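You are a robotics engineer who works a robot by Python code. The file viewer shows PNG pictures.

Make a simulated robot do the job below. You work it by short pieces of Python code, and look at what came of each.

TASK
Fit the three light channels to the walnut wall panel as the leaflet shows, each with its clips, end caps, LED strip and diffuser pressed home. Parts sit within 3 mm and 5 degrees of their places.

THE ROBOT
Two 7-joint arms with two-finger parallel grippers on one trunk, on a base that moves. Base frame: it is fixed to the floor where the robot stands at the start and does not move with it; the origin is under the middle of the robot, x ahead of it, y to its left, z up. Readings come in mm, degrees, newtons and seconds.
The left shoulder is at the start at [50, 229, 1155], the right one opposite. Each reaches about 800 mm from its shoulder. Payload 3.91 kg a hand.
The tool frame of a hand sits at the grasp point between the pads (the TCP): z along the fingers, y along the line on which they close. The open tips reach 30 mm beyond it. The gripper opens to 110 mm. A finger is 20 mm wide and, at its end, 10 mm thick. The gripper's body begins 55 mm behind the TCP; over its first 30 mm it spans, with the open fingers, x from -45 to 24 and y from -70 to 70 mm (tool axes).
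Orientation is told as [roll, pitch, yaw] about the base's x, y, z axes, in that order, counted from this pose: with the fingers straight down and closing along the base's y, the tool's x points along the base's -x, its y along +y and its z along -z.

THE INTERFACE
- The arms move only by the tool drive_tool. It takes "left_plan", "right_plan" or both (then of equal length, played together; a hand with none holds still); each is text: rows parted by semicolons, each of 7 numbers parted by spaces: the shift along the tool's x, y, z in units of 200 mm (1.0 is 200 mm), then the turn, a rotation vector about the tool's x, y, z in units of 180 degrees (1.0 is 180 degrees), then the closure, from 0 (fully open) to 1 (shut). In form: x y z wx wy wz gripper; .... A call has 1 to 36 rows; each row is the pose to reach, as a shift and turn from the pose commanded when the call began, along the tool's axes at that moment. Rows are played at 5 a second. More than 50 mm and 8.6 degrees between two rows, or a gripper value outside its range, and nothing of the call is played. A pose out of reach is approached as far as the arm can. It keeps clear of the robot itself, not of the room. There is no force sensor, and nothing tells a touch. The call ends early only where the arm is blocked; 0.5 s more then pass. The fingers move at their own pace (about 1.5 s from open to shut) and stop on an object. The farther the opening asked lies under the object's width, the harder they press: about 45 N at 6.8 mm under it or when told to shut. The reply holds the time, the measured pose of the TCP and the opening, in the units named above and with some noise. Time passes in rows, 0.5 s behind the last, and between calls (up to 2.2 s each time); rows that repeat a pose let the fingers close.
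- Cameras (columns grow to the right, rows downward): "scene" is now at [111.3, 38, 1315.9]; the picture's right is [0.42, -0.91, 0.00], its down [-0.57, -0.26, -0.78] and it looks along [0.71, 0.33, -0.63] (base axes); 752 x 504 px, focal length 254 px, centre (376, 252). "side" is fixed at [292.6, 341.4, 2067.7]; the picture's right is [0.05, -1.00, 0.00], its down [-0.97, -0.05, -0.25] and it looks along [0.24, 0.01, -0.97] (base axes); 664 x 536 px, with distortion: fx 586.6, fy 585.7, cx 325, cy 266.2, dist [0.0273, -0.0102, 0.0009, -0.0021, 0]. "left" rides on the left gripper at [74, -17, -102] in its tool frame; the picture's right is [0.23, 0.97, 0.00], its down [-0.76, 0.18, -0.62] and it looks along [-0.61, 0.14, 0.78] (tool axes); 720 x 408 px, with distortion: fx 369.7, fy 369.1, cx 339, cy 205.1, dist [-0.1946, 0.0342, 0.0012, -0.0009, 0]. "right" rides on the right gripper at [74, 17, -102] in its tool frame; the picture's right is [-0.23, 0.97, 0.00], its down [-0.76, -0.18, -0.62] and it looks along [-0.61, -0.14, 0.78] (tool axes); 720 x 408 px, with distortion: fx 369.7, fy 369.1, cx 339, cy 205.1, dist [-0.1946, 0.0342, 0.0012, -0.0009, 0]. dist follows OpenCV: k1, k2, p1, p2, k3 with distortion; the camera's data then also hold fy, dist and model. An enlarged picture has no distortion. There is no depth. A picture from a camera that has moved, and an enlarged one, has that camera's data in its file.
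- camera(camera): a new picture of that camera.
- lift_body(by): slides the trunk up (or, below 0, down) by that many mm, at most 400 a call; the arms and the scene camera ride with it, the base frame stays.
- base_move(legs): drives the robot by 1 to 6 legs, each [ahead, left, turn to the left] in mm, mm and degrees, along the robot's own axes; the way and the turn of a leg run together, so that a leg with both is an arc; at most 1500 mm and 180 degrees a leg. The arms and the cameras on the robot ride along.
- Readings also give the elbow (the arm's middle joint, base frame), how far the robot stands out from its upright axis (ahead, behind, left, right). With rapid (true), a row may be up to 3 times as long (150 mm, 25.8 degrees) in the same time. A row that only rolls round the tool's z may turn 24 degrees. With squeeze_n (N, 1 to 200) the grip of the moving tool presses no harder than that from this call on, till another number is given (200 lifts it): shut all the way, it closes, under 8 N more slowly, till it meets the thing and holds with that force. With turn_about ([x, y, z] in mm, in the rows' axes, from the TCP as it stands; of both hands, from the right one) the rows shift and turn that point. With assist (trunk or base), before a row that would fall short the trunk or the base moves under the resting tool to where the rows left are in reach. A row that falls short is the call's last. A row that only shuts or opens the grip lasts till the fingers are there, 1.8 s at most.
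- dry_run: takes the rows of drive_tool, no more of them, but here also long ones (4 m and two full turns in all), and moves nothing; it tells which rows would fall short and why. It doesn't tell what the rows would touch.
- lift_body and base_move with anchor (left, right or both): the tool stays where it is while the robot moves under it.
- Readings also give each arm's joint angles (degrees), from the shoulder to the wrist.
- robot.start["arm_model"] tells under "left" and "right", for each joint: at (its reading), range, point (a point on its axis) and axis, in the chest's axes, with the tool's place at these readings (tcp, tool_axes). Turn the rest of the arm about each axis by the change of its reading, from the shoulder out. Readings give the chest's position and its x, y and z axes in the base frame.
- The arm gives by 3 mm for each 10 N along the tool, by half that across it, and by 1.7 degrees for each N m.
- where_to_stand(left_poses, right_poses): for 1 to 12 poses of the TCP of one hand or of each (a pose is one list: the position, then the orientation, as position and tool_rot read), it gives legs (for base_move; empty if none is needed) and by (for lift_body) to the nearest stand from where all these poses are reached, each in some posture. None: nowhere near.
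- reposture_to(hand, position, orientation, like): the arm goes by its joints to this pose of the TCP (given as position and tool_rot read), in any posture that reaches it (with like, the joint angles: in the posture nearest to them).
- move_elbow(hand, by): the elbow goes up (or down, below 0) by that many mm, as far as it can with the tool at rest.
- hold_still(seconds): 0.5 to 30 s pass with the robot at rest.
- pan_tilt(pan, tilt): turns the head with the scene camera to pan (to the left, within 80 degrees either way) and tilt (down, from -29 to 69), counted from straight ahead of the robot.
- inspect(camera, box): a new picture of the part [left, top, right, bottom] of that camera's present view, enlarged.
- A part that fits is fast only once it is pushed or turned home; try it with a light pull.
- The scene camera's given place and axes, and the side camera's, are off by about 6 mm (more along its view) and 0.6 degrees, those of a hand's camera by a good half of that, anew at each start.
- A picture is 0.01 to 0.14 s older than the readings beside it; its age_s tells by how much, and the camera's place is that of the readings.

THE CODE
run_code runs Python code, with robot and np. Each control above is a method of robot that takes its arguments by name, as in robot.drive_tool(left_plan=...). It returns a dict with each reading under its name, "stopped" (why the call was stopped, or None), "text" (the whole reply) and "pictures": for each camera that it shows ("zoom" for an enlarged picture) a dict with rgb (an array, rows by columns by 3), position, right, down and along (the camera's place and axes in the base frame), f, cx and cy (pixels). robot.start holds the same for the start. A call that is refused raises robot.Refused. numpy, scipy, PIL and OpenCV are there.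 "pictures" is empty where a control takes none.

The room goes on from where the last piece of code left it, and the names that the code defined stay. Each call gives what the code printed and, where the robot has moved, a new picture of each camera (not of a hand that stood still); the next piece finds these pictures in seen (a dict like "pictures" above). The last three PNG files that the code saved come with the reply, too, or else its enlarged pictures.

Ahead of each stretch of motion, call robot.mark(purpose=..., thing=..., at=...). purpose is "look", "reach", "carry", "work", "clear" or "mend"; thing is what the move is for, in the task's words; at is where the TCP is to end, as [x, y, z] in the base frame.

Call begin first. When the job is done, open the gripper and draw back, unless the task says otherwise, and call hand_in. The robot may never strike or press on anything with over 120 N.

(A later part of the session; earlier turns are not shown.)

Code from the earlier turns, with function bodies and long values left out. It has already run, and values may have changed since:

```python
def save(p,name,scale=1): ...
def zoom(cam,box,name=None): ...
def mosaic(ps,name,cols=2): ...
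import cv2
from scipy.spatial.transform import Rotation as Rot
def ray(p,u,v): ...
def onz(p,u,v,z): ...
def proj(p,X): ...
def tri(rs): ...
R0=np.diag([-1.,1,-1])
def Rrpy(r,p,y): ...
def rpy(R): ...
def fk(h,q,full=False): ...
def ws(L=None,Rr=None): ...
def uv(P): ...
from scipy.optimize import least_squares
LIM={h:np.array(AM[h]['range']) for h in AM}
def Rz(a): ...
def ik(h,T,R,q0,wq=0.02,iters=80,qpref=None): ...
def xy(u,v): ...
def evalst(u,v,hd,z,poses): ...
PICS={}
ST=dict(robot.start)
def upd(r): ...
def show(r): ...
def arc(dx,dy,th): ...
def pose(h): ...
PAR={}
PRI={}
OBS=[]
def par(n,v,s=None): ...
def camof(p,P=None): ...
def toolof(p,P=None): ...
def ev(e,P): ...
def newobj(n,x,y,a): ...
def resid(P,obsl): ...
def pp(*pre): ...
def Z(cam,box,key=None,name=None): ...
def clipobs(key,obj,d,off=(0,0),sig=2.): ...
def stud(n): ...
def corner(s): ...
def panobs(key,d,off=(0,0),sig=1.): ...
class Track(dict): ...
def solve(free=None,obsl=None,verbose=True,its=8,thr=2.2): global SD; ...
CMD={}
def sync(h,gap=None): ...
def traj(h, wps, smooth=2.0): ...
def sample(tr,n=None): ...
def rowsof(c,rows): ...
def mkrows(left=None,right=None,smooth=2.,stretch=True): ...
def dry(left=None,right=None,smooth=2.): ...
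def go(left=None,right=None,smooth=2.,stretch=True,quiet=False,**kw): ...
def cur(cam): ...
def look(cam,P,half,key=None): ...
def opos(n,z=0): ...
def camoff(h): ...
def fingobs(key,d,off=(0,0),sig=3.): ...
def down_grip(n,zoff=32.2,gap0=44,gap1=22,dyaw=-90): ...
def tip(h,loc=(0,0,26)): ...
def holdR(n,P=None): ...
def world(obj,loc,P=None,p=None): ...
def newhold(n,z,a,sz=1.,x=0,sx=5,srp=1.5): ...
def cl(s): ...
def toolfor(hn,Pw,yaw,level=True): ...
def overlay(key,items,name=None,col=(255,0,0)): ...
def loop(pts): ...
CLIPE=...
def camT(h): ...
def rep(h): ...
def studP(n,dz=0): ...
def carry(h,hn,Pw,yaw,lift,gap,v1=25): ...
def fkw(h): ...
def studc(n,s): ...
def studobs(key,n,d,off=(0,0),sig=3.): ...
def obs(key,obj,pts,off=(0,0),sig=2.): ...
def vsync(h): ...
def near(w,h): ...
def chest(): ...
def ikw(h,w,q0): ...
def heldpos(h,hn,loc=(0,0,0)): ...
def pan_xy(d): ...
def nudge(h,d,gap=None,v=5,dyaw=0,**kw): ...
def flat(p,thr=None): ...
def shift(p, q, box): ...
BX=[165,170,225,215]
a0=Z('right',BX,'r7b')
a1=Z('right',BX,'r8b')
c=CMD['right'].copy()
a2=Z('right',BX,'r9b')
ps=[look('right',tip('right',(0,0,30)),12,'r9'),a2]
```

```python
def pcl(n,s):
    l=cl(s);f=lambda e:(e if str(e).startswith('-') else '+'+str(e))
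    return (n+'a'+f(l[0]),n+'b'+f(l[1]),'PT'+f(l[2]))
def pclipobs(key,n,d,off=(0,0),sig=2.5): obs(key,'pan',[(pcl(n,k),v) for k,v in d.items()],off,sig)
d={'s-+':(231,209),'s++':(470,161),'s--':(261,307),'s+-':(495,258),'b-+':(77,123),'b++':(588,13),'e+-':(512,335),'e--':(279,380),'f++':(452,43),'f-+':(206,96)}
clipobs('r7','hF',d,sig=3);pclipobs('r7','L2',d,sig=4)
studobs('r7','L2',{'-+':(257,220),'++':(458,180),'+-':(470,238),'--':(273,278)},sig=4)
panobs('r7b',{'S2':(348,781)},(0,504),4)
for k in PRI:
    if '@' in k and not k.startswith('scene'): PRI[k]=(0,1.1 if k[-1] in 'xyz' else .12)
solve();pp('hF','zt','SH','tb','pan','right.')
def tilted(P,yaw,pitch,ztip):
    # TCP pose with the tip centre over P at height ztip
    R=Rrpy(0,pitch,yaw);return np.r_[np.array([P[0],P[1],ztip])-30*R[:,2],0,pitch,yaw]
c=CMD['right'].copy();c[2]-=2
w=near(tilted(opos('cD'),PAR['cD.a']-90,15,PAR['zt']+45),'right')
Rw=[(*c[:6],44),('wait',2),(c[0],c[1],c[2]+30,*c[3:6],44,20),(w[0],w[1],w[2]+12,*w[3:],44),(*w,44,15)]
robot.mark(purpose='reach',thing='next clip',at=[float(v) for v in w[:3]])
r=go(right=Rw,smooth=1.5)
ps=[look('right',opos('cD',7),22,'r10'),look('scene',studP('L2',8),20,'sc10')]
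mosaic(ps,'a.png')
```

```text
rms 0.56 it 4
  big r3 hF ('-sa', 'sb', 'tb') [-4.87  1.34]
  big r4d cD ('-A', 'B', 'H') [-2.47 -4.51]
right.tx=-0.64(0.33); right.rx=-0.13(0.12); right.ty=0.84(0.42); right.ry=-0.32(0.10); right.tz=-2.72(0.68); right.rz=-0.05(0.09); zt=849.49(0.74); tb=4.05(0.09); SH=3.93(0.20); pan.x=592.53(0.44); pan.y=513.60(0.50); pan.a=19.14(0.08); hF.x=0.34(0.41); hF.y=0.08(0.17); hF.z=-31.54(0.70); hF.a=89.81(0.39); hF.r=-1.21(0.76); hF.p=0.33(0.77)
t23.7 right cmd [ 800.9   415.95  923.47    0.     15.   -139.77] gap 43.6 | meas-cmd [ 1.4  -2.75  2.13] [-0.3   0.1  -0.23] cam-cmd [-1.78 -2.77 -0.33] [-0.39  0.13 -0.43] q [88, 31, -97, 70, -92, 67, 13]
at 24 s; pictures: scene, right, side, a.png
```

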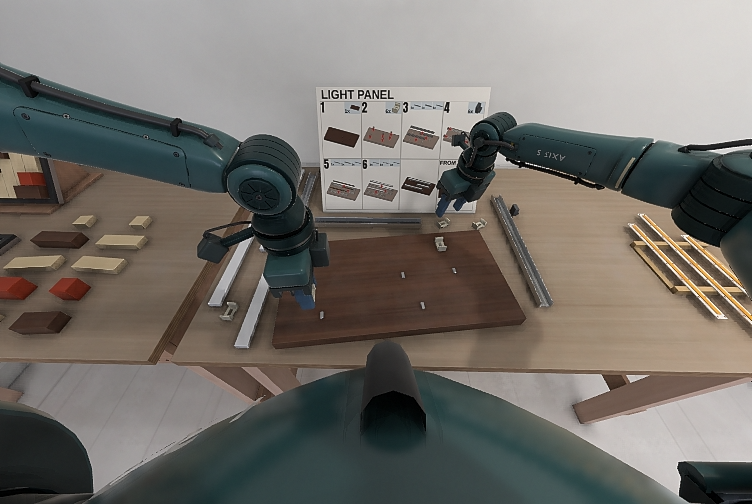

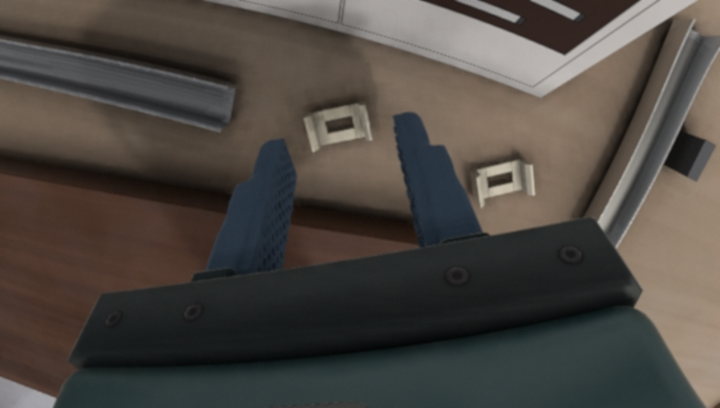

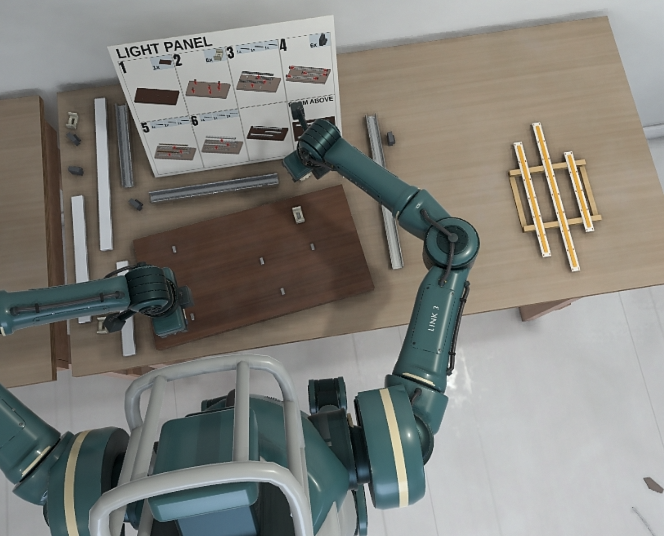

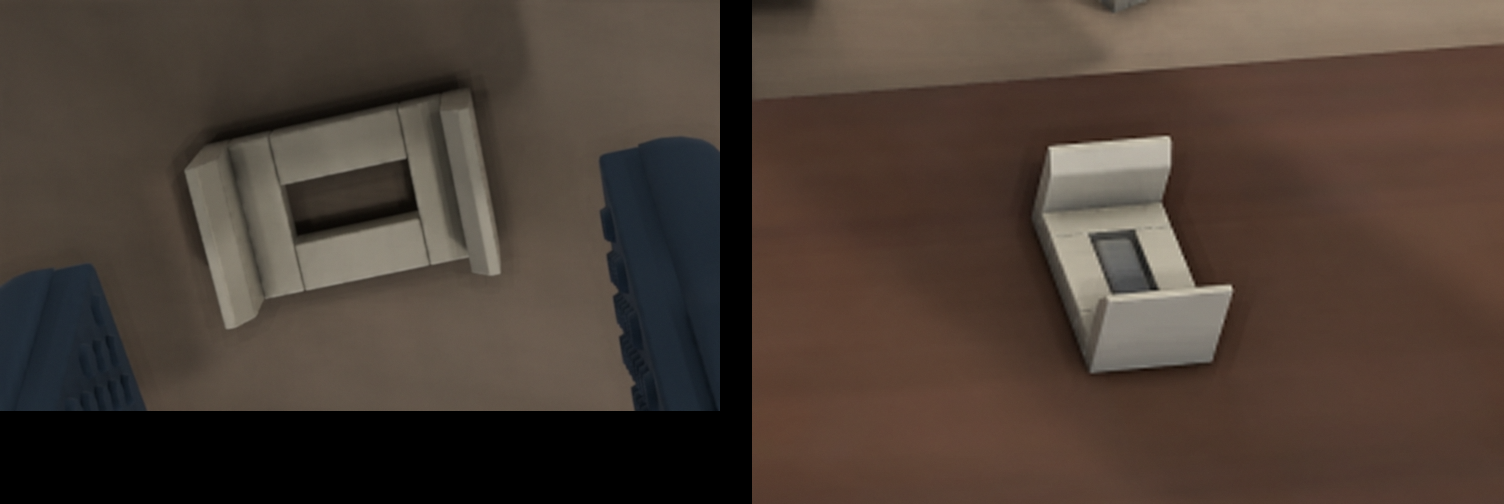

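```python
src=r'''
from scipy.ndimage import map_coordinates
from scipy.optimize import minimize
def fitedges(keys,obj,edges,names,rng,step=None,ns=14,sigs=(3.,1.2),setp=False):
    if isinstance(keys,str): keys=[keys]
    P=dict(PAR);x0=np.array([P[n] for n in names]);rng=np.array(rng,float)
    def grads(sg):
        out=[]
        for k in keys:
            im=cv2.GaussianBlur(np.log(PICS[k]['rgb'].astype(np.float32).mean(2)+25),(0,0),sg)
            out.append((cv2.Sobel(im,cv2.CV_32F,1,0)/8*sg,cv2.Sobel(im,cv2.CV_32F,0,1)/8*sg))
        return out
    ts=np.linspace(.08,.92,ns)[None,:,None]
    def ends(x):
        P.update(zip(names,x));o=[]
        for k in keys:
            c=camof(PICS[k],P);o.append(proj(c,[world(obj,v,P,PICS[k]) for e in edges for v in e]))
        return np.array(o)
    def lin(x):
        E=ends(x);J=np.stack([(ends(x+0.05*np.eye(len(x))[i])-E)/0.05 for i in range(len(x))],-1);return E,J
    def score(E,G):
        s=0
        for e,(gx,gy) in zip(E,G):
            a=e[0::2];b=e[1::2];d=b-a;L=np.linalg.norm(d,axis=1)+1e-9;n=np.stack([-d[:,1],d[:,0]],1)/L[:,None]
            q=a[:,None]+d[:,None]*ts;co=[q[...,1]-.5,q[...,0]-.5]
            g=map_coordinates(gx,co,order=1)*n[:,0:1]+map_coordinates(gy,co,order=1)*n[:,1:2]
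            s+=(np.sqrt(np.abs(g.mean(1))+1e-4)*np.sqrt(np.minimum(L,300))).sum()
        return s
    E,J=lin(x0);G=grads(sigs[0])
    sens=np.abs(J).max(axis=(0,1,2));stp=np.maximum(sigs[0]/sens,rng/12)
    import itertools
    axes=[np.arange(-np.floor(r_/s_),np.floor(r_/s_)+1)*s_ for r_,s_ in zip(rng,stp)]
    cand=sorted(((score(E+J@np.array(d),G),d) for d in itertools.product(*axes)),reverse=True)[:4]
    best=None;G2=grads(sigs[1])
    for _,d in cand:
        d=np.array(d)
        for g,sc in((G,1),(G2,.4)):
            m=minimize(lambda d:-score(E+J@d,g),d,method='Nelder-Mead',options=dict(initial_simplex=np.vstack([d,d+np.diag(stp*sc)]),xatol=.01,fatol=1e-3));d=m.x
        if best is None or m.fun<best[0]: best=(m.fun,d)
    x=x0+best[1];P.update(zip(names,x))
    print('fit',obj,dict(zip(names,np.round(best[1],2).tolist())),'score %.1f'%-best[0])
    if setp: PAR.update(zip(names,x))
    return P
def autoobs(key,obj,edges,P,sig=3.):
    p=PICS[key];c=camof(p,P);vs=list({v for e in edges for v in e});H,W=p['rgb'].shape[:2]
    pts=[(v,proj(c,world(obj,v,P,p))[0]) for v in vs]
    obs(key,obj,[(v,q) for v,q in pts if -50<q[0]<W+50 and -50<q[1]<H+50],sig=sig)
def overlay(key,items,P=None,col=(255,0,0)):
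    p=PICS[key];c=camof(p,P);im=p['rgb'].copy()
    for obj,edges in items:
        for a,b in edges:
            q=proj(c,[world(obj,a,P,p),world(obj,b,P,p)])-.5
            if np.abs(q).max()<2e4: cv2.line(im,tuple((q[0]*16).astype(int).tolist()),tuple((q[1]*16).astype(int).tolist()),col,1,cv2.LINE_AA,4)
    return {'rgb':im}
CLIPF=loop([cl('s++'),cl('s+-'),cl('s--'),cl('s-+')])+[(cl('e+-'),cl('e--')),(cl('b-+'),cl('b++'))]
CLIPT=CLIPF+[(cl('t++'),cl('t+-')),(cl('t-+'),cl('t--'))]
'''
exec(src)
P_=fitedges('r10','cD',CLIPT,['cD.x','cD.y','cD.a'],[4,4,2]);autoobs('r10','cD',CLIPT,P_)
o=overlay('r10',[('cD',CLIPT)],P_)
robot.mark(purpose='carry',thing='clip to its stud (arm changes posture)',at=[474.5,625.4,965.])
r=upd(robot.reposture_to(hand='left',position=[474.5,625.4,965.],orientation=[0,0,-71.0],like=[95,38,-96,126,92,-85,3]));show(r)
mosaic([o],'a.png',1)
```

```text
fit cD {'cD.x': -0.17, 'cD.y': 1.33, 'cD.a': 0.23} score 36.3
Traceback (most recent call last):
  File "code36", line 62, in <module>
    r=upd(robot.reposture_to(hand='left',position=[474.5,625.4,965.],orientation=[0,0,-71.0],like=[95,38,-96,126,92,-85,3]));show(r)
          ~~~~~~~~~~~~~~~~~~^^^^^^^^^^^^^^^^^^^^^^^^^^^^^^^^^^^^^^^^^^^^^^^^^^^^^^^^^^^^^^^^^^^^^^^^^^^^^^^^^^^^^^^^^^^^^^^
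Refused: it found no way there; nothing moved
at 24 s; pictures: scene, side
```

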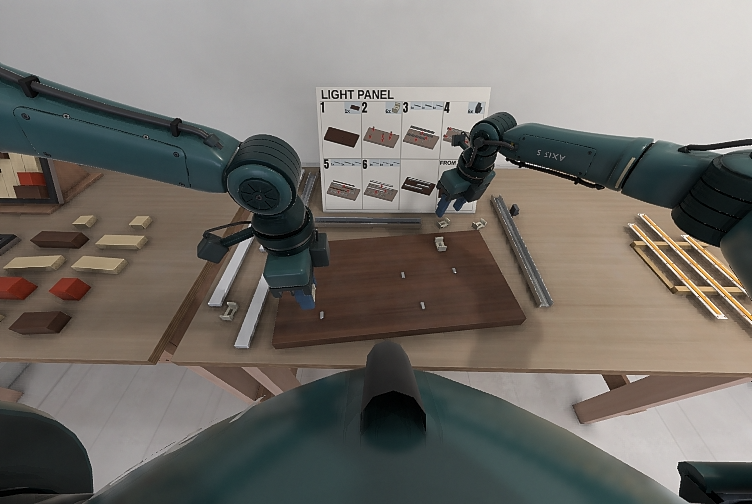

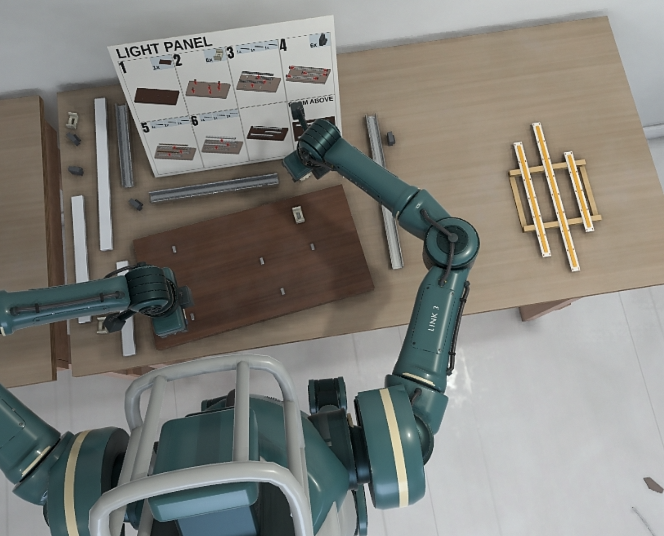

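```python
def ikfix(h,w,q0,q1):
    c,C=chest();T=C.T@(np.array(w[:3])-c);R=C.T@Rrpy(*w[3:6])
    def f(x):
        t,Rt=fk(h,np.r_[q1,x]);return np.r_[(t-T),300*Rot.from_matrix(R@Rt.T).as_rotvec()]
    s=least_squares(f,q0[1:],bounds=(LIM[h][1:,0],LIM[h][1:,1]));return np.r_[q1,s.x],np.linalg.norm(s.fun)
qa=np.array(ST['left_joint angles']);c,C=chest();T0=np.array(ST['left_position'])
for tgt in([474,625,975],[470,680,975],[470,720,975],[520,700,975]):
    for q1 in(30,50,70,90):
        qb,e=ikfix('left',tgt+[0,0,-71],np.array([q1,50,-80,126,82,-84,4.]),q1)
        Ts=np.array([c+C@fk('left',qa+(qb-qa)*s)[0] for s in np.linspace(0,1,21)])
        d=np.array(tgt)-T0;tt=np.clip((Ts-T0)@d/(d@d+1e-9),0,1);dev=np.linalg.norm(Ts-T0-tt[:,None]*d,axis=1).max()
        print(tgt,np.round(qb),round(e,1),'dev',round(dev),'minz',round(Ts[:,2].min()),'elbow',np.round(c+C@fk('left',qb,True)[2][3]))
```

```text
[474, 625, 975] [  30.   33.  -37.  134.   57. -115.  -17.] 87.0 dev 272 minz 893 elbow [272. 870. 937.]
[474, 625, 975] [  50.   33.  -51.  129.   70. -115.   -5.] 36.6 dev 270 minz 918 elbow [338. 881. 996.]
[474, 625, 975] [  70.   35.  -68.  126.   82. -108.    3.] 0.0 dev 263 minz 943 elbow [ 375.  894. 1075.]
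[474, 625, 975] [ 90.  38. -89. 126.  91. -91.   4.] 0.0 dev 253 minz 958 elbow [ 376.  909. 1159.]
[470, 680, 975] [  30.   42.  -30.  135.   64. -115.  -22.] 68.9 dev 225 minz 919 elbow [251. 906. 962.]
[470, 680, 975] [  50.   42.  -47.  129.   75. -115.  -11.] 21.9 dev 227 minz 938 elbow [ 309.  916. 1015.]
[470, 680, 975] [  70.   46.  -66.  128.   84. -105.   -6.] 0.0 dev 222 minz 954 elbow [ 330.  935. 1088.]
[470, 680, 975] [ 90.  49. -89. 128.  91. -91.  -5.] 0.0 dev 217 minz 962 elbow [ 329.  945. 1159.]
[470, 720, 975] [  30.   47.  -26.  133.   68. -115.  -26.] 55.6 dev 191 minz 934 elbow [237. 925. 980.]
[470, 720, 975] [  50.   48.  -44.  128.   77. -115.  -17.] 10.9 dev 196 minz 951 elbow [ 290.  934. 1029.]
[470, 720, 975] [  70.   54.  -66.  127.   85. -103.  -13.] 0.0 dev 192 minz 960 elbow [ 296.  956. 1099.]
[470, 720, 975] [ 90.  56. -89. 127.  91. -91. -13.] 0.0 dev 190 minz 963 elbow [ 294.  964. 1159.]
[520, 700, 975] [  30.   37.  -27.  126.   58. -115.  -31.] 79.4 dev 247 minz 909 elbow [263. 889. 950.]
[520, 700, 975] [  50.   39.  -44.  119.   70. -115.  -21.] 27.0 dev 249 minz 931 elbow [ 319.  906. 1010.]
[520, 700, 975] [  70.   44.  -65.  116.   82. -106.  -16.] 0.0 dev 242 minz 948 elbow [ 340.  927. 1086.]
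[520, 700, 975] [ 90.  47. -89. 116.  91. -91. -14.] 0.0 dev 233 minz 954 elbow [ 338.  939. 1159.]
at 24 s; pictures: none, as the robot has not moved
```

```python
qb,e=ikfix('left',[465,735,985,0,0,-71],np.array([88,50,-80,126,82,-84,4.]),88);print(qb)
r=upd(robot.reposture_to(hand='left',position=[465,735,985.],orientation=[0,0,-71.0],like=[float(v) for v in qb]));show(r)
sync('left',22)
solve(verbose=False);pp('cD','right@23')
mosaic([o],'a.png',1)
```

```text
[ 88.    59.41 -84.28 127.51  91.63 -93.79 -15.55]
Traceback (most recent call last):
  File "code38", line 2, in <module>
    r=upd(robot.reposture_to(hand='left',position=[465,735,985.],orientation=[0,0,-71.0],like=[float(v) for v in qb]));show(r)
          ~~~~~~~~~~~~~~~~~~^^^^^^^^^^^^^^^^^^^^^^^^^^^^^^^^^^^^^^^^^^^^^^^^^^^^^^^^^^^^^^^^^^^^^^^^^^^^^^^^^^^^^^^^^
Refused: it found no way there; nothing moved
at 24 s; pictures: scene, side
```

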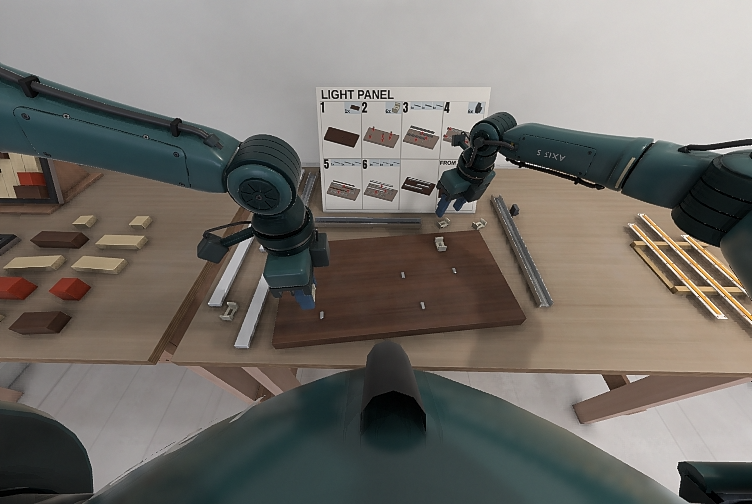

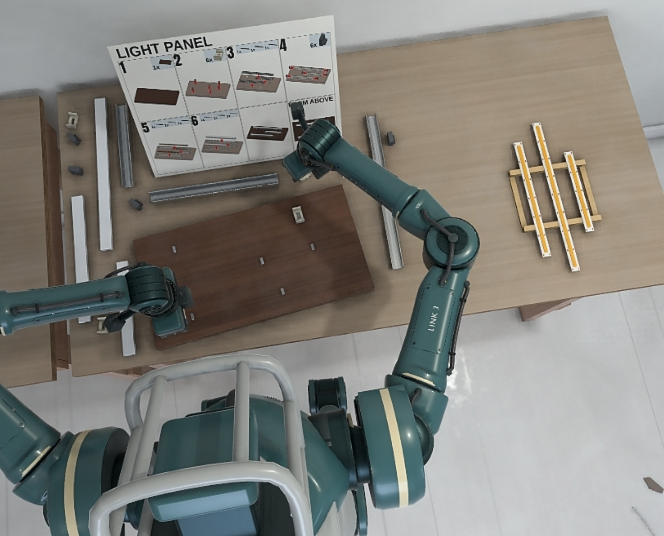

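```python
done=False
for tgt,q1 in(([455,780,1000],88),([445,820,1000],80),([440,850,1010],70),([440,850,1010],100)):
    qb,e=ikfix('left',tgt+[0,0,-65],np.array([q1,60,-80,126,82,-84,-20.]),q1)
    Ts=np.array([c+C@fk('left',qa+(qb-qa)*s)[0] for s in np.linspace(0,1,21)]);d=np.array(tgt)-T0
    print(tgt,np.round(qb),round(e,1),'syncdev',np.linalg.norm(Ts-T0-np.linspace(0,1,21)[:,None]*d,axis=1).max(),Ts[:,2].min(),Ts[:,1].max())
    try:
        r=upd(robot.reposture_to(hand='left',position=[float(v) for v in tgt],orientation=[0,0,-65.0],like=[float(v) for v in qb]));show(r);done=True;break
    except robot.Refused as ex: print('refused',ex)
if done: sync('left',22)
solve(verbose=False);pp('cD','right@23')
mosaic([o],'a.png',1)
```

```text
[455, 780, 1000] [ 88.  68. -81. 127.  94. -96. -18.] 0.0 syncdev 220.07912238652045 978.7162623114016 907.0865128107177
t 29.2 stopped None
left [455.1, 780.4, 998.7] [-0.1, -0.1, -65.0] gap 29.9 q [86.0, 67.6, -78.3, 126.9, 93.7, -97.4, -18.1] el [234.4, 983.5, 1149.4]
right [801.1, 412.0, 924.3] [-0.3, 15.1, -139.8] gap 43.6 q [89.6, 30.7, -98.7, 70.5, -90.4, 66.7, 12.9] el [565.9, 158.7, 1150.5]
base [164.8, 449.3, 12.8] chest [167.5, 446.9, 1156.5]
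cD.x=806.81(0.44); cD.y=421.46(0.51); cD.a=-49.68(0.20); right@23.7x=0.07(0.51); right@23.7y=-0.78(0.51); right@23.7z=0.01(0.69); right@23.7u=-0.02(0.10); right@23.7v=-0.00(0.10); right@23.7w=-0.01(0.10)
at 29 s; pictures: scene, left, side, a.png
```

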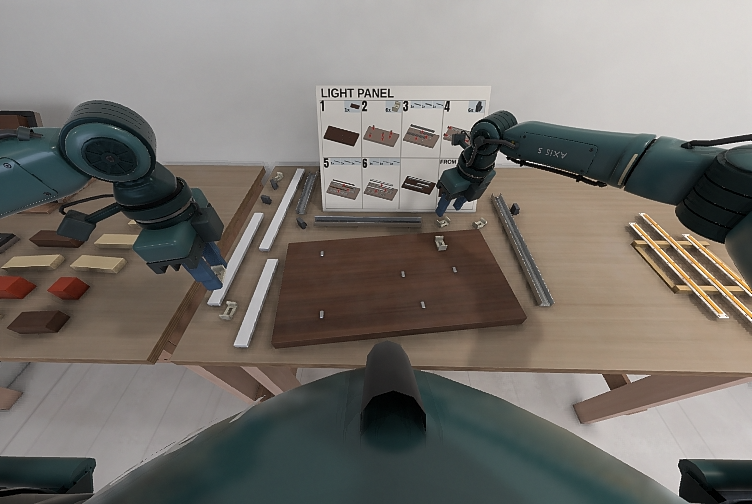

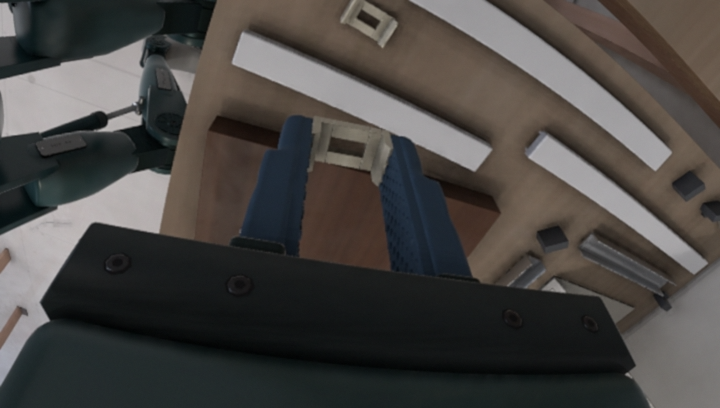

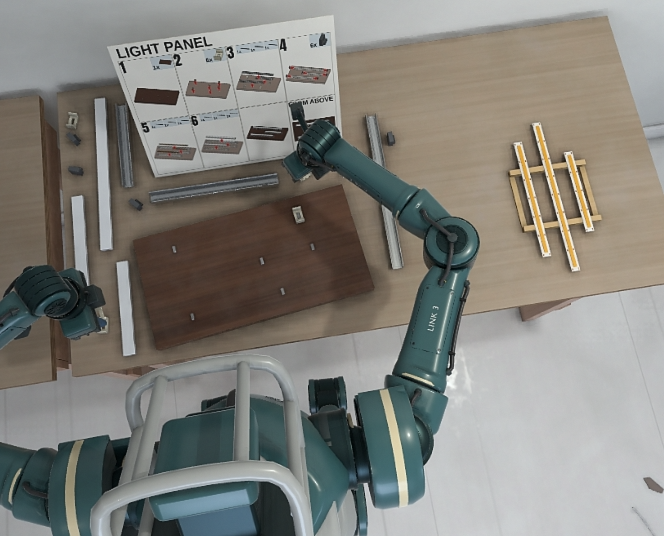

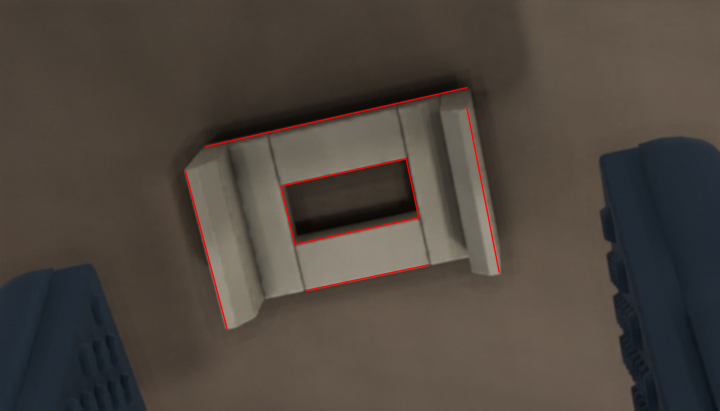

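```python
a=Z('left',[560,230,720,340],'l_back');b=Z('left',[635,280,690,320],'l_back2')
mosaic([a,b],'a.png')
print(onz(camof(b),360,205,PAR['zt']+12))
```

```text
[981.35 827.3  861.68]
at 29 s; pictures: a.png
```

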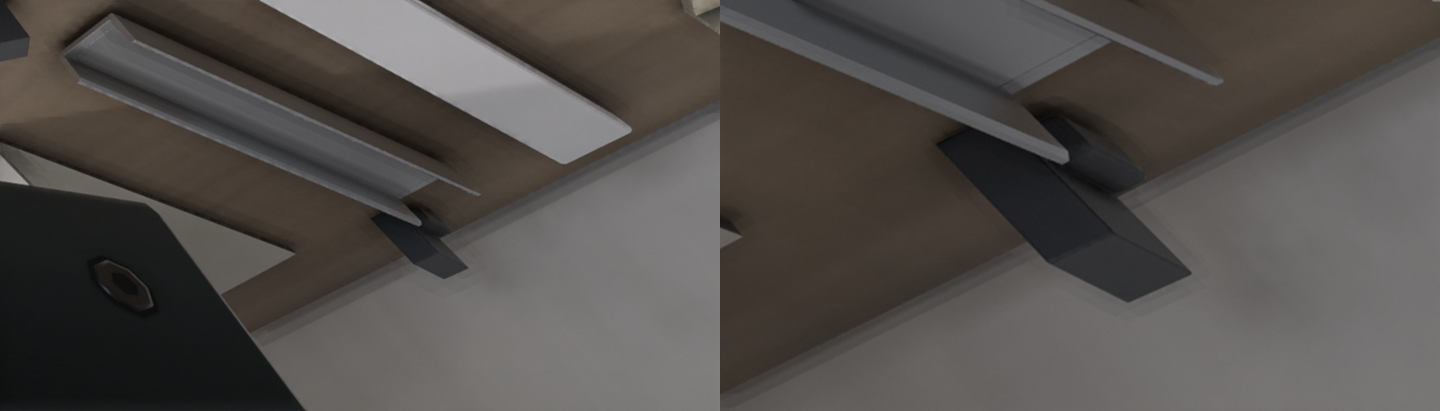

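```python
sync('right');sync('left')
w=near(tilted(opos('cD'),PAR['cD.a']-90,15,PAR['zt']+4.5),'right')
w0=w.copy();w0[2]+=22
Rw=[(*w0,44,20),(*w,44,12),('wait',2),(*w,22),('wait',1)]
wl=near(toolfor('hC',studP('M1',PAR['SH']+7),PAR['pan.a'],False),'left');w1=wl.copy();w1[2]+=30
Lw=[(*w1,22),(*wl,22,12)]
robot.mark(purpose='carry',thing='left clip to its stud; right hand grips the next clip',at=[float(v) for v in wl[:3]])
r=go(Lw,Rw,smooth=1.5,stretch=False)
ps=[look('left',tip('left',(0,0,30)),12,'l11'),look('right',tip('right',(0,0,30)),18,'r11'),look('left',studP('L1',4),12,'l11b'),look('left',world('pan',corner('++')),20,'l11c')]
def newhold_from(hn,h,obj,srp=1.5):
    T,R=pose(h);U=R@R0.T;Rh=U.T@Rz(PAR[obj+'.a']);e=Rot.from_matrix(Rh).as_euler('zxy',degrees=True);d=U.T@(opos(obj,PAR.get(obj+'.z',0))-T)
    par(hn+'.x',d[0],2);par(hn+'.y',0,1);par(hn+'.z',d[2],1.2);par(hn+'.a',90*np.round(e[0]/90),2);par(hn+'.r',e[1],srp);par(hn+'.p',e[2],srp)
newhold_from('hD','right','cD')
P_=fitedges('r11','hD',CLIPF,['hD.x','hD.y','hD.z'],[3,1,2]);autoobs('r11','hD',CLIPF,P_)
ps[1]=overlay('r11',[('hD',CLIPF)],P_)
STUDE=lambda n:loop([studc(n,s) for s in('++','+-','--','-+')])
ps.append(overlay('l11',[('hC',CLIPF),('pan',STUDE('M1'))]));ps.append(overlay('l11b',[('pan',STUDE('L1'))]))
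mosaic(ps,'a.png');print('err',pan_xy(heldpos('left','hC')-studP('M1')))
```

```text
t31.0 left cmd [474.32 625.54 917.1    0.     0.   -71.01] gap 29.9 | meas-cmd [0.48 0.16 1.5 ] [ 0.1   0.   -0.19] cam-cmd [ 1.13 -1.05 -0.15] [-0.01  0.12  0.06] q [79, 38, -88, 125, 80, -92, 3]
t31.0 right cmd [ 800.89  416.44  883.16    0.     15.   -139.68] gap 29.8 | meas-cmd [0.71 0.26 1.04] [ 0.    0.   -0.02] cam-cmd [-1.81  2.   -1.3 ] [-0.14  0.01 -0.32] q [86, 29, -100, 68, -92, 63, 13]
fit hD {'hD.x': -0.35, 'hD.y': 0.22, 'hD.z': 2.8} score 28.2
err [ 0.57 -0.01 12.41]
at 31 s; pictures: scene, right, left, side, a.png
```

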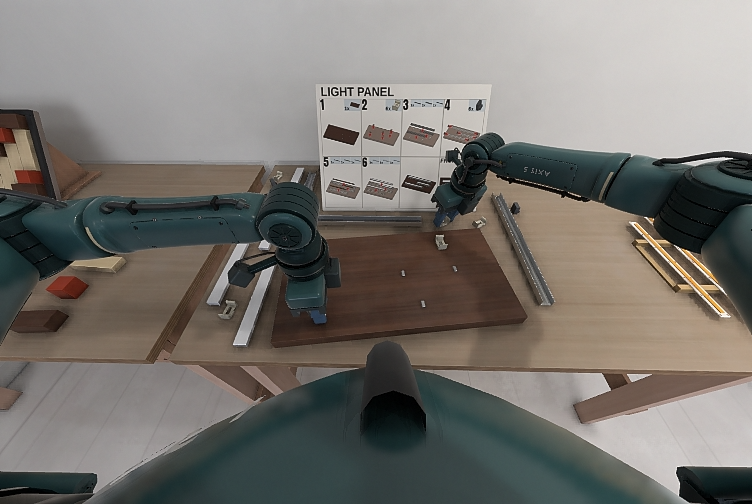

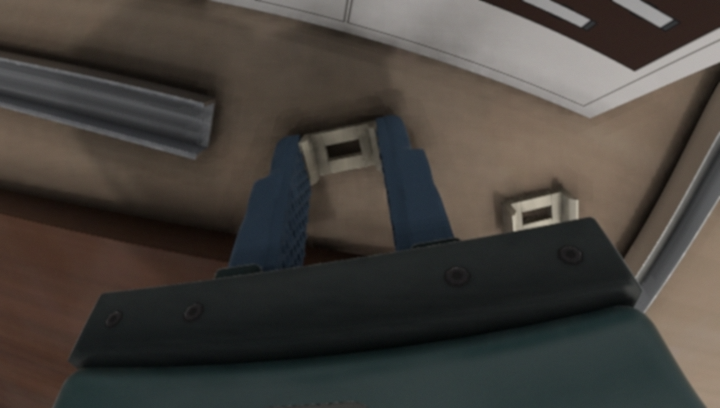

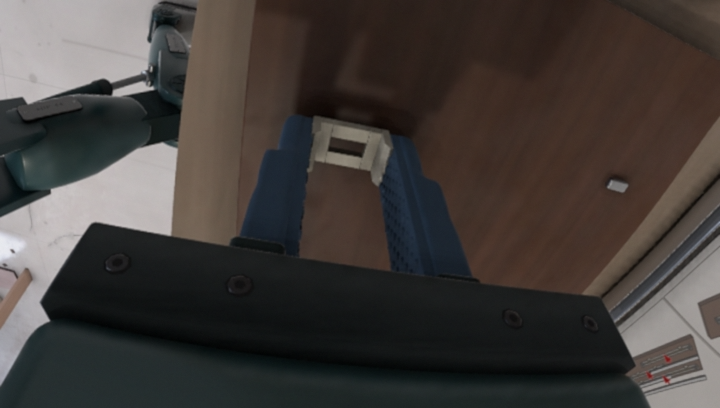

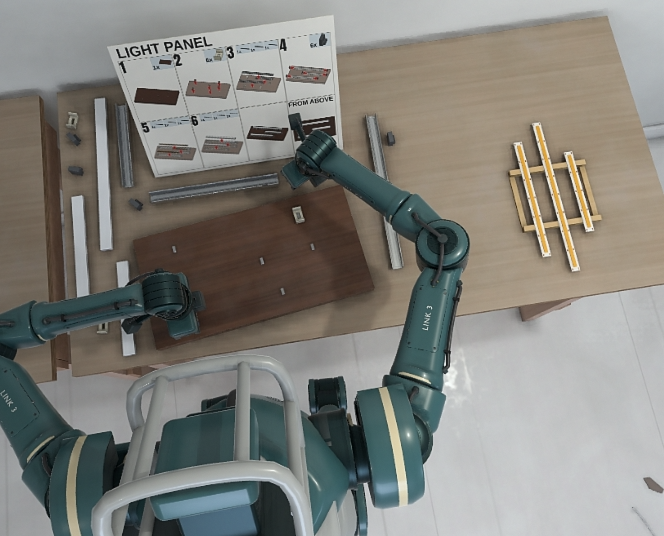

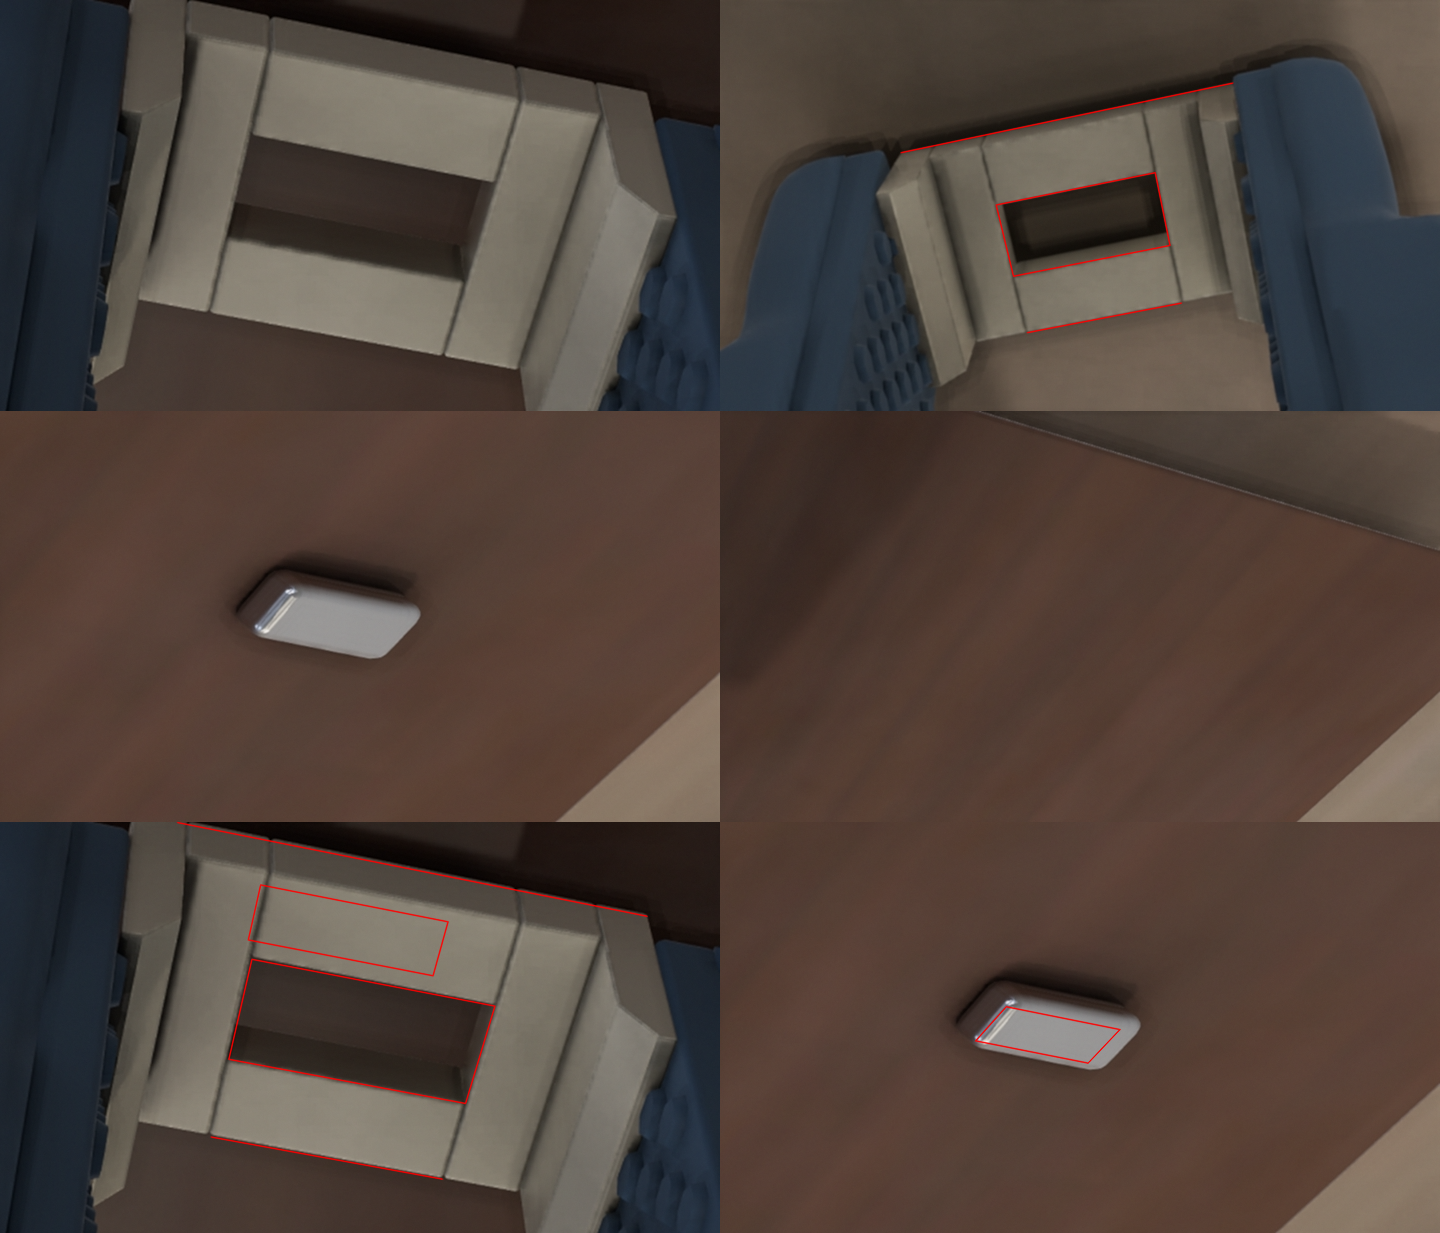

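```python
src=r'''
def resid(P,obsl):
    cams={};r=[]
    for key,obj,loc,px,sig in obsl:
        if key not in cams: cams[key]=camof(PICS[key],P)
        if len(loc)==2:
            c=cams[key];a=world(obj,loc[0],P,PICS[key])-c['position'];b=world(obj,loc[1],P,PICS[key])-c['position']
            n=np.cross(a,b);n=np.array([n@c['right'],n@c['down'],n@c['along']])
            r.append([(n[0]*(px[0]-c['cx'])+n[1]*(px[1]-c['cy'])+n[2]*c['f'])/np.hypot(n[0],n[1])/sig,0.])
        else: r.append((proj(cams[key],world(obj,loc,P,PICS[key]))[0]-px)/sig)
    return np.array(r)
def local(keys,extra=(),verbose=True):
    keys=[keys] if isinstance(keys,str) else keys
    free=set(extra)
    for k in keys: free|={'%s@%s%s'%(PICS[k]['cam'],PICS[k]['t'],a) for a in 'xyzuvw'}
    solve(free,[o for o in OBS if o[0] in keys],verbose)
'''
exec(src)
panobs('l11b',{'L1':(339,624)},(0,411),3)
solve(verbose=False);pp('left@31','hD','hC')
e=studP('M1',PAR['SH']+1.5)-heldpos('left','hC');print(e)
r=nudge('left',e,v=4)
print('err',pan_xy(heldpos('left','hC')-studP('M1')))
ps=[look('left',tip('left',(0,0,30)),12,'l12'),look('left',studP('L1',4),12,'l12b')]
ps.append(overlay('l12',[('hC',CLIPF),('pan',STUDE('M1'))]));ps.append(overlay('l12b',[('pan',STUDE('L1'))]))
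mosaic(ps,'a.png')
```

```text
hC.x=-0.70(0.37); hC.y=-0.08(0.18); hC.z=-32.68(0.66); hC.a=90.17(0.27); hC.r=-0.49(0.44); hC.p=-0.00(0.45); hD.x=2.52(0.52); hD.y=0.06(0.21); hD.z=-33.81(0.85); hD.a=89.93(0.56); hD.r=-0.26(1.34); hD.p=-14.96(1.38); left@31.0x=-0.23(0.70); left@31.0y=-0.38(0.47); left@31.0z=-0.27(0.63); left@31.0u=-0.01(0.10); left@31.0v=0.01(0.10); left@31.0w=-0.01(0.10)
[-0.26  0.31 -6.68]
t32.0 left cmd [474.06 625.85 910.42   0.     0.   -71.01] gap 29.9 | meas-cmd [-0.46  0.45 -0.12] [ 0.1   0.   -0.19] cam-cmd [ 3.38 -0.09 -1.25] [0.2  0.07 0.09] q [78, 38, -88, 125, 79, -91, 3]
err [-0.45  0.87  4.07]
at 32 s; pictures: scene, left, side, a.png
```

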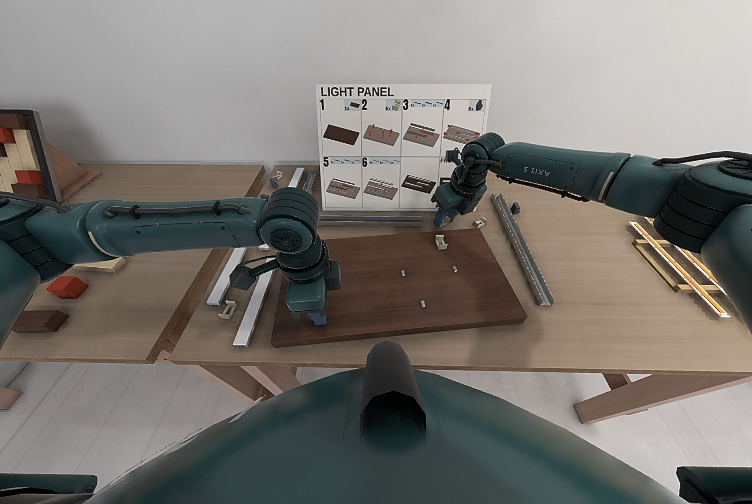

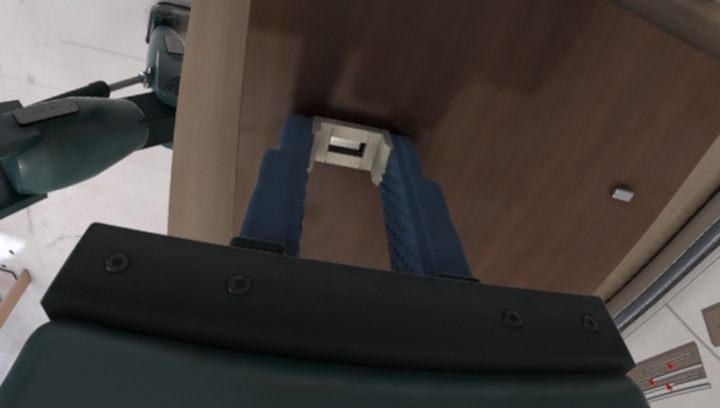

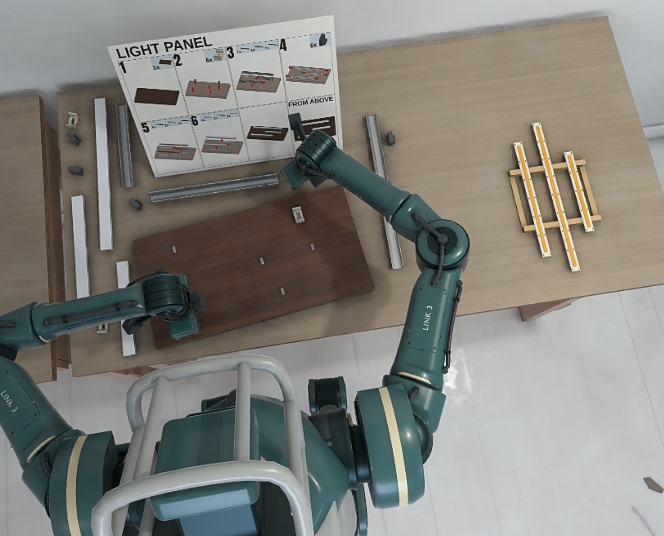

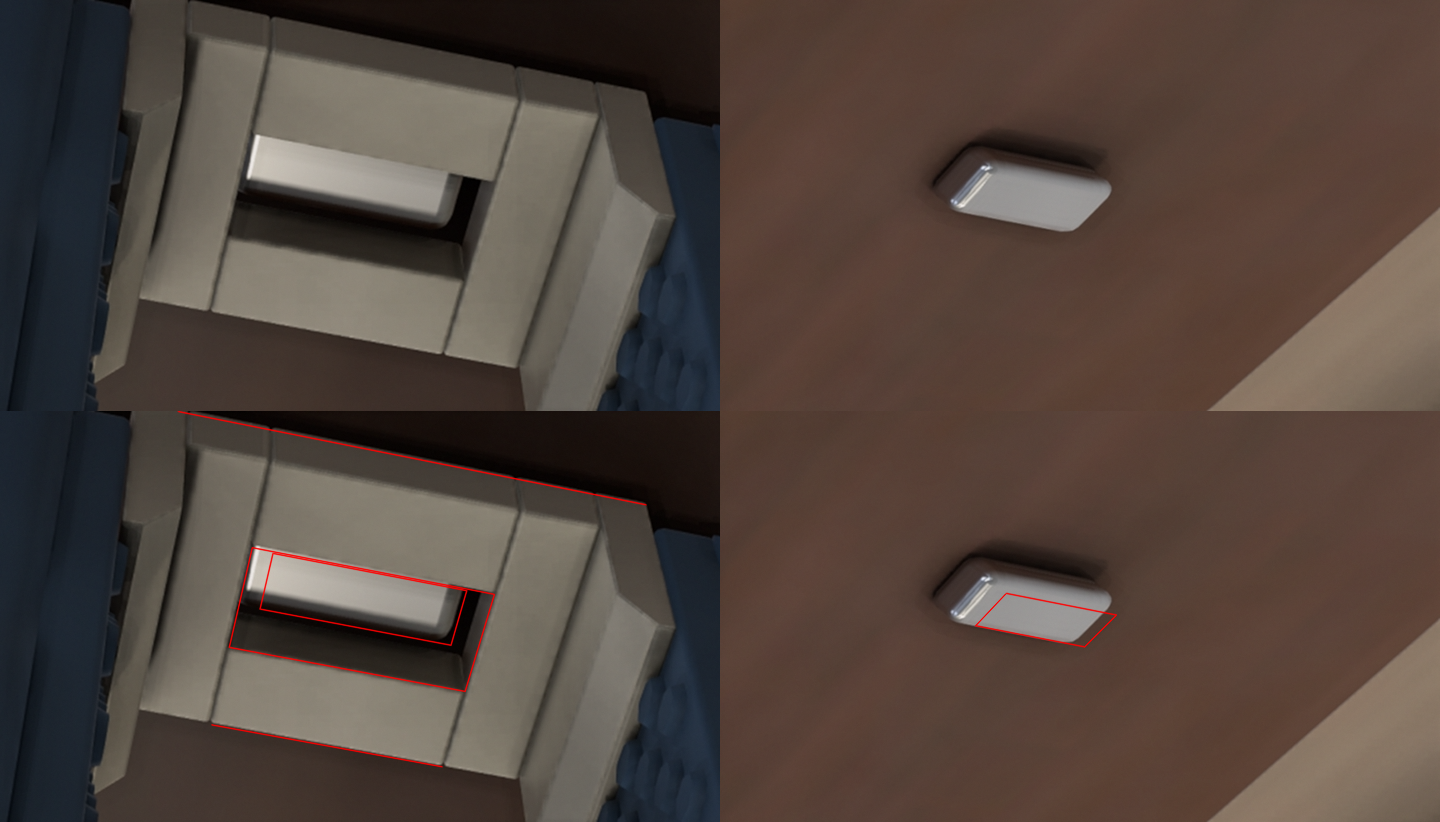

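```python
studobs('l12','M1',{'--':(245,180),'+-':(436,214)},sig=3);panobs('l12b',{'L1':(1030,197)},(720,0),3)
local(['l12','l12b']);e=heldpos('left','hC')-studP('M1');print('err',pan_xy(e))
def press(h,exy,depth,v=3.5):
    c=CMD[h].copy();c[:2]-=exy[:2];c2=c.copy();c2[2]-=depth
    return go(**{h:[(*c,1.5),(*c2,v),('wait',1)]},smooth=0.5)
robot.mark(purpose='work',thing='clip, pressed home on its stud',at=[float(v) for v in toolfor('hC',studP('M1'),PAR['pan.a'],False)[:3]])
r=press('left',e,e[2]+8)
ps=[look('left',tip('left',(0,0,30)),12,'l13'),look('left',studP('L1',4),12,'l13b')]
mosaic(ps,'a.png');print('err',pan_xy(heldpos('left','hC')-studP('M1')))
```

```text
rms 0.29 it 3
err [0.58 0.41 5.18]
t33.3 left cmd [473.65 625.27 897.25   0.     0.   -71.01] gap 29.9 | meas-cmd [ 0.45 -0.67 11.45] [ 0.4   0.1  -0.19] cam-cmd [1.46 0.29 8.58] [ 0.38  0.14 -0.09] q [78, 38, -88, 125, 78, -91, 3]
err [-0.36 -0.84  2.47]
at 33 s; pictures: scene, left, side, a.png
```

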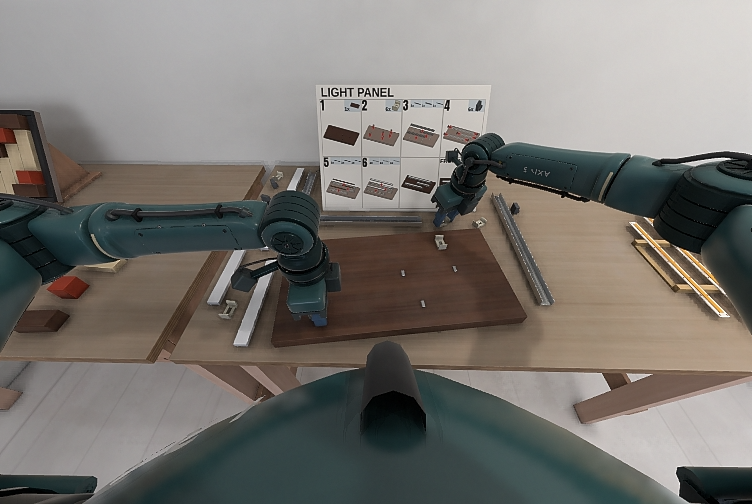

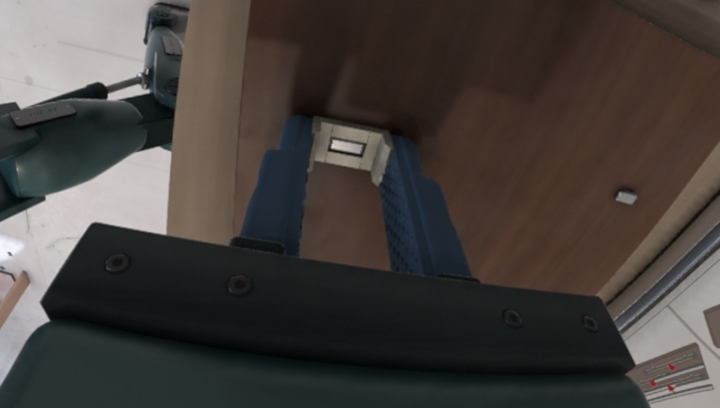

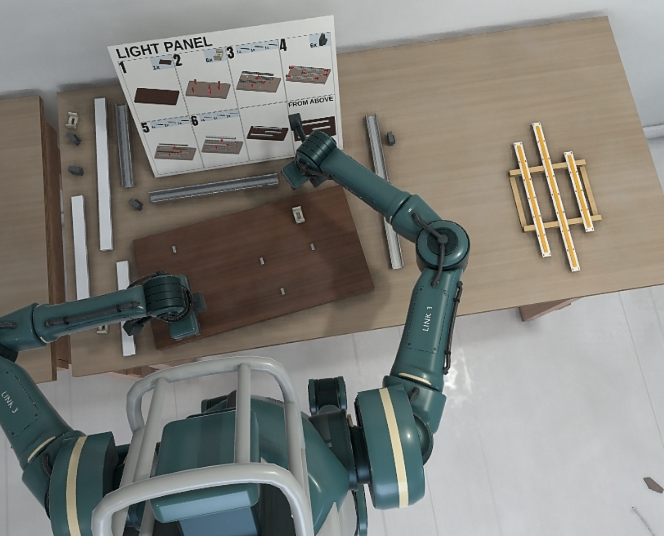

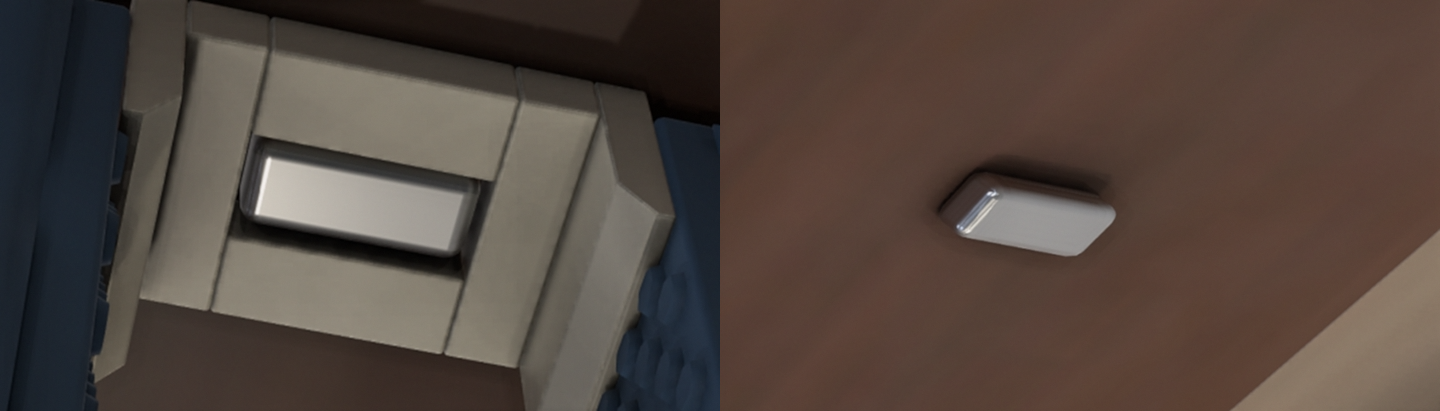

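```python
d={'s-+':(253,134),'s++':(495,181),'s--':(231,236),'s+-':(467,279),'b++':(646,92),'e+-':(444,354),'e--':(211,312),'f++':(517,66),'f-+':(271,17)}
clipobs('l13','hC',d,sig=3);pclipobs('l13','M1',d,sig=4)
studobs('l13','M1',{'-+':(266,158),'++':(462,194),'+-':(446,251),'--':(253,214)},sig=4);panobs('l13b',{'L1':(1035,222)},(720,0),3)
def pull(h,up):
    bx=[300,115,390,180];a=Z(h,bx);z0=ST[h+'_position'][2]
    c=CMD[h].copy();c[2]+=up
    r=go(**{h:[(*c,6),('wait',1)]},smooth=0.5)
    b=Z(h,bx);print('z reading change',ST[h+'_position'][2]-z0)
    return a,b
a,b=pull('left',12.5);mosaic([a,b],'a.png')
solve(verbose=False);pp('hC','hF','hD','zt','SH','tb','PT','pan','left@33','right@18')
```

```text
t34.5 left cmd [473.65 625.27 909.75   0.     0.   -71.01] gap 29.9 | meas-cmd [-0.95 -0.97  1.35] [ 0.2   0.1  -0.19] cam-cmd [-0.15  0.35  0.88] [ 0.17  0.17 -0.03] q [78, 38, -88, 125, 79, -91, 3]
z reading change 2.3999999999999773
zt=849.62(0.64); tb=4.06(0.09); PT=24.11(0.14); SH=3.76(0.17); pan.x=592.44(0.33); pan.y=513.85(0.38); pan.a=19.19(0.07); hC.x=-0.77(0.35); hC.y=-0.08(0.17); hC.z=-32.69(0.63); hC.a=90.24(0.24); hC.r=-0.41(0.41); hC.p=0.15(0.43); hF.x=0.37(0.38); hF.y=0.10(0.16); hF.z=-31.70(0.65); hF.a=89.85(0.39); hF.r=-1.18(0.76); hF.p=0.35(0.77); right@18.6x=0.77(0.36); right@18.6y=0.38(0.44); right@18.6z=-0.78(0.56); right@18.6u=-0.00(0.12); right@18.6v=0.00(0.12); right@18.6w=-0.02(0.10); hD.x=2.53(0.52); hD.y=0.04(0.21); hD.z=-33.82(0.85); hD.a=89.94(0.56); hD.r=-0.25(1.34); hD.p=-14.95(1.38); left@33.3x=-0.43(0.38); left@33.3y=1.29(0.35); left@33.3z=-0.86(0.47); left@33.3u=0.03(0.10); left@33.3v=-0.04(0.09); left@33.3w=-0.03(0.08)
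at 35 s; pictures: scene, left, side, a.png
```

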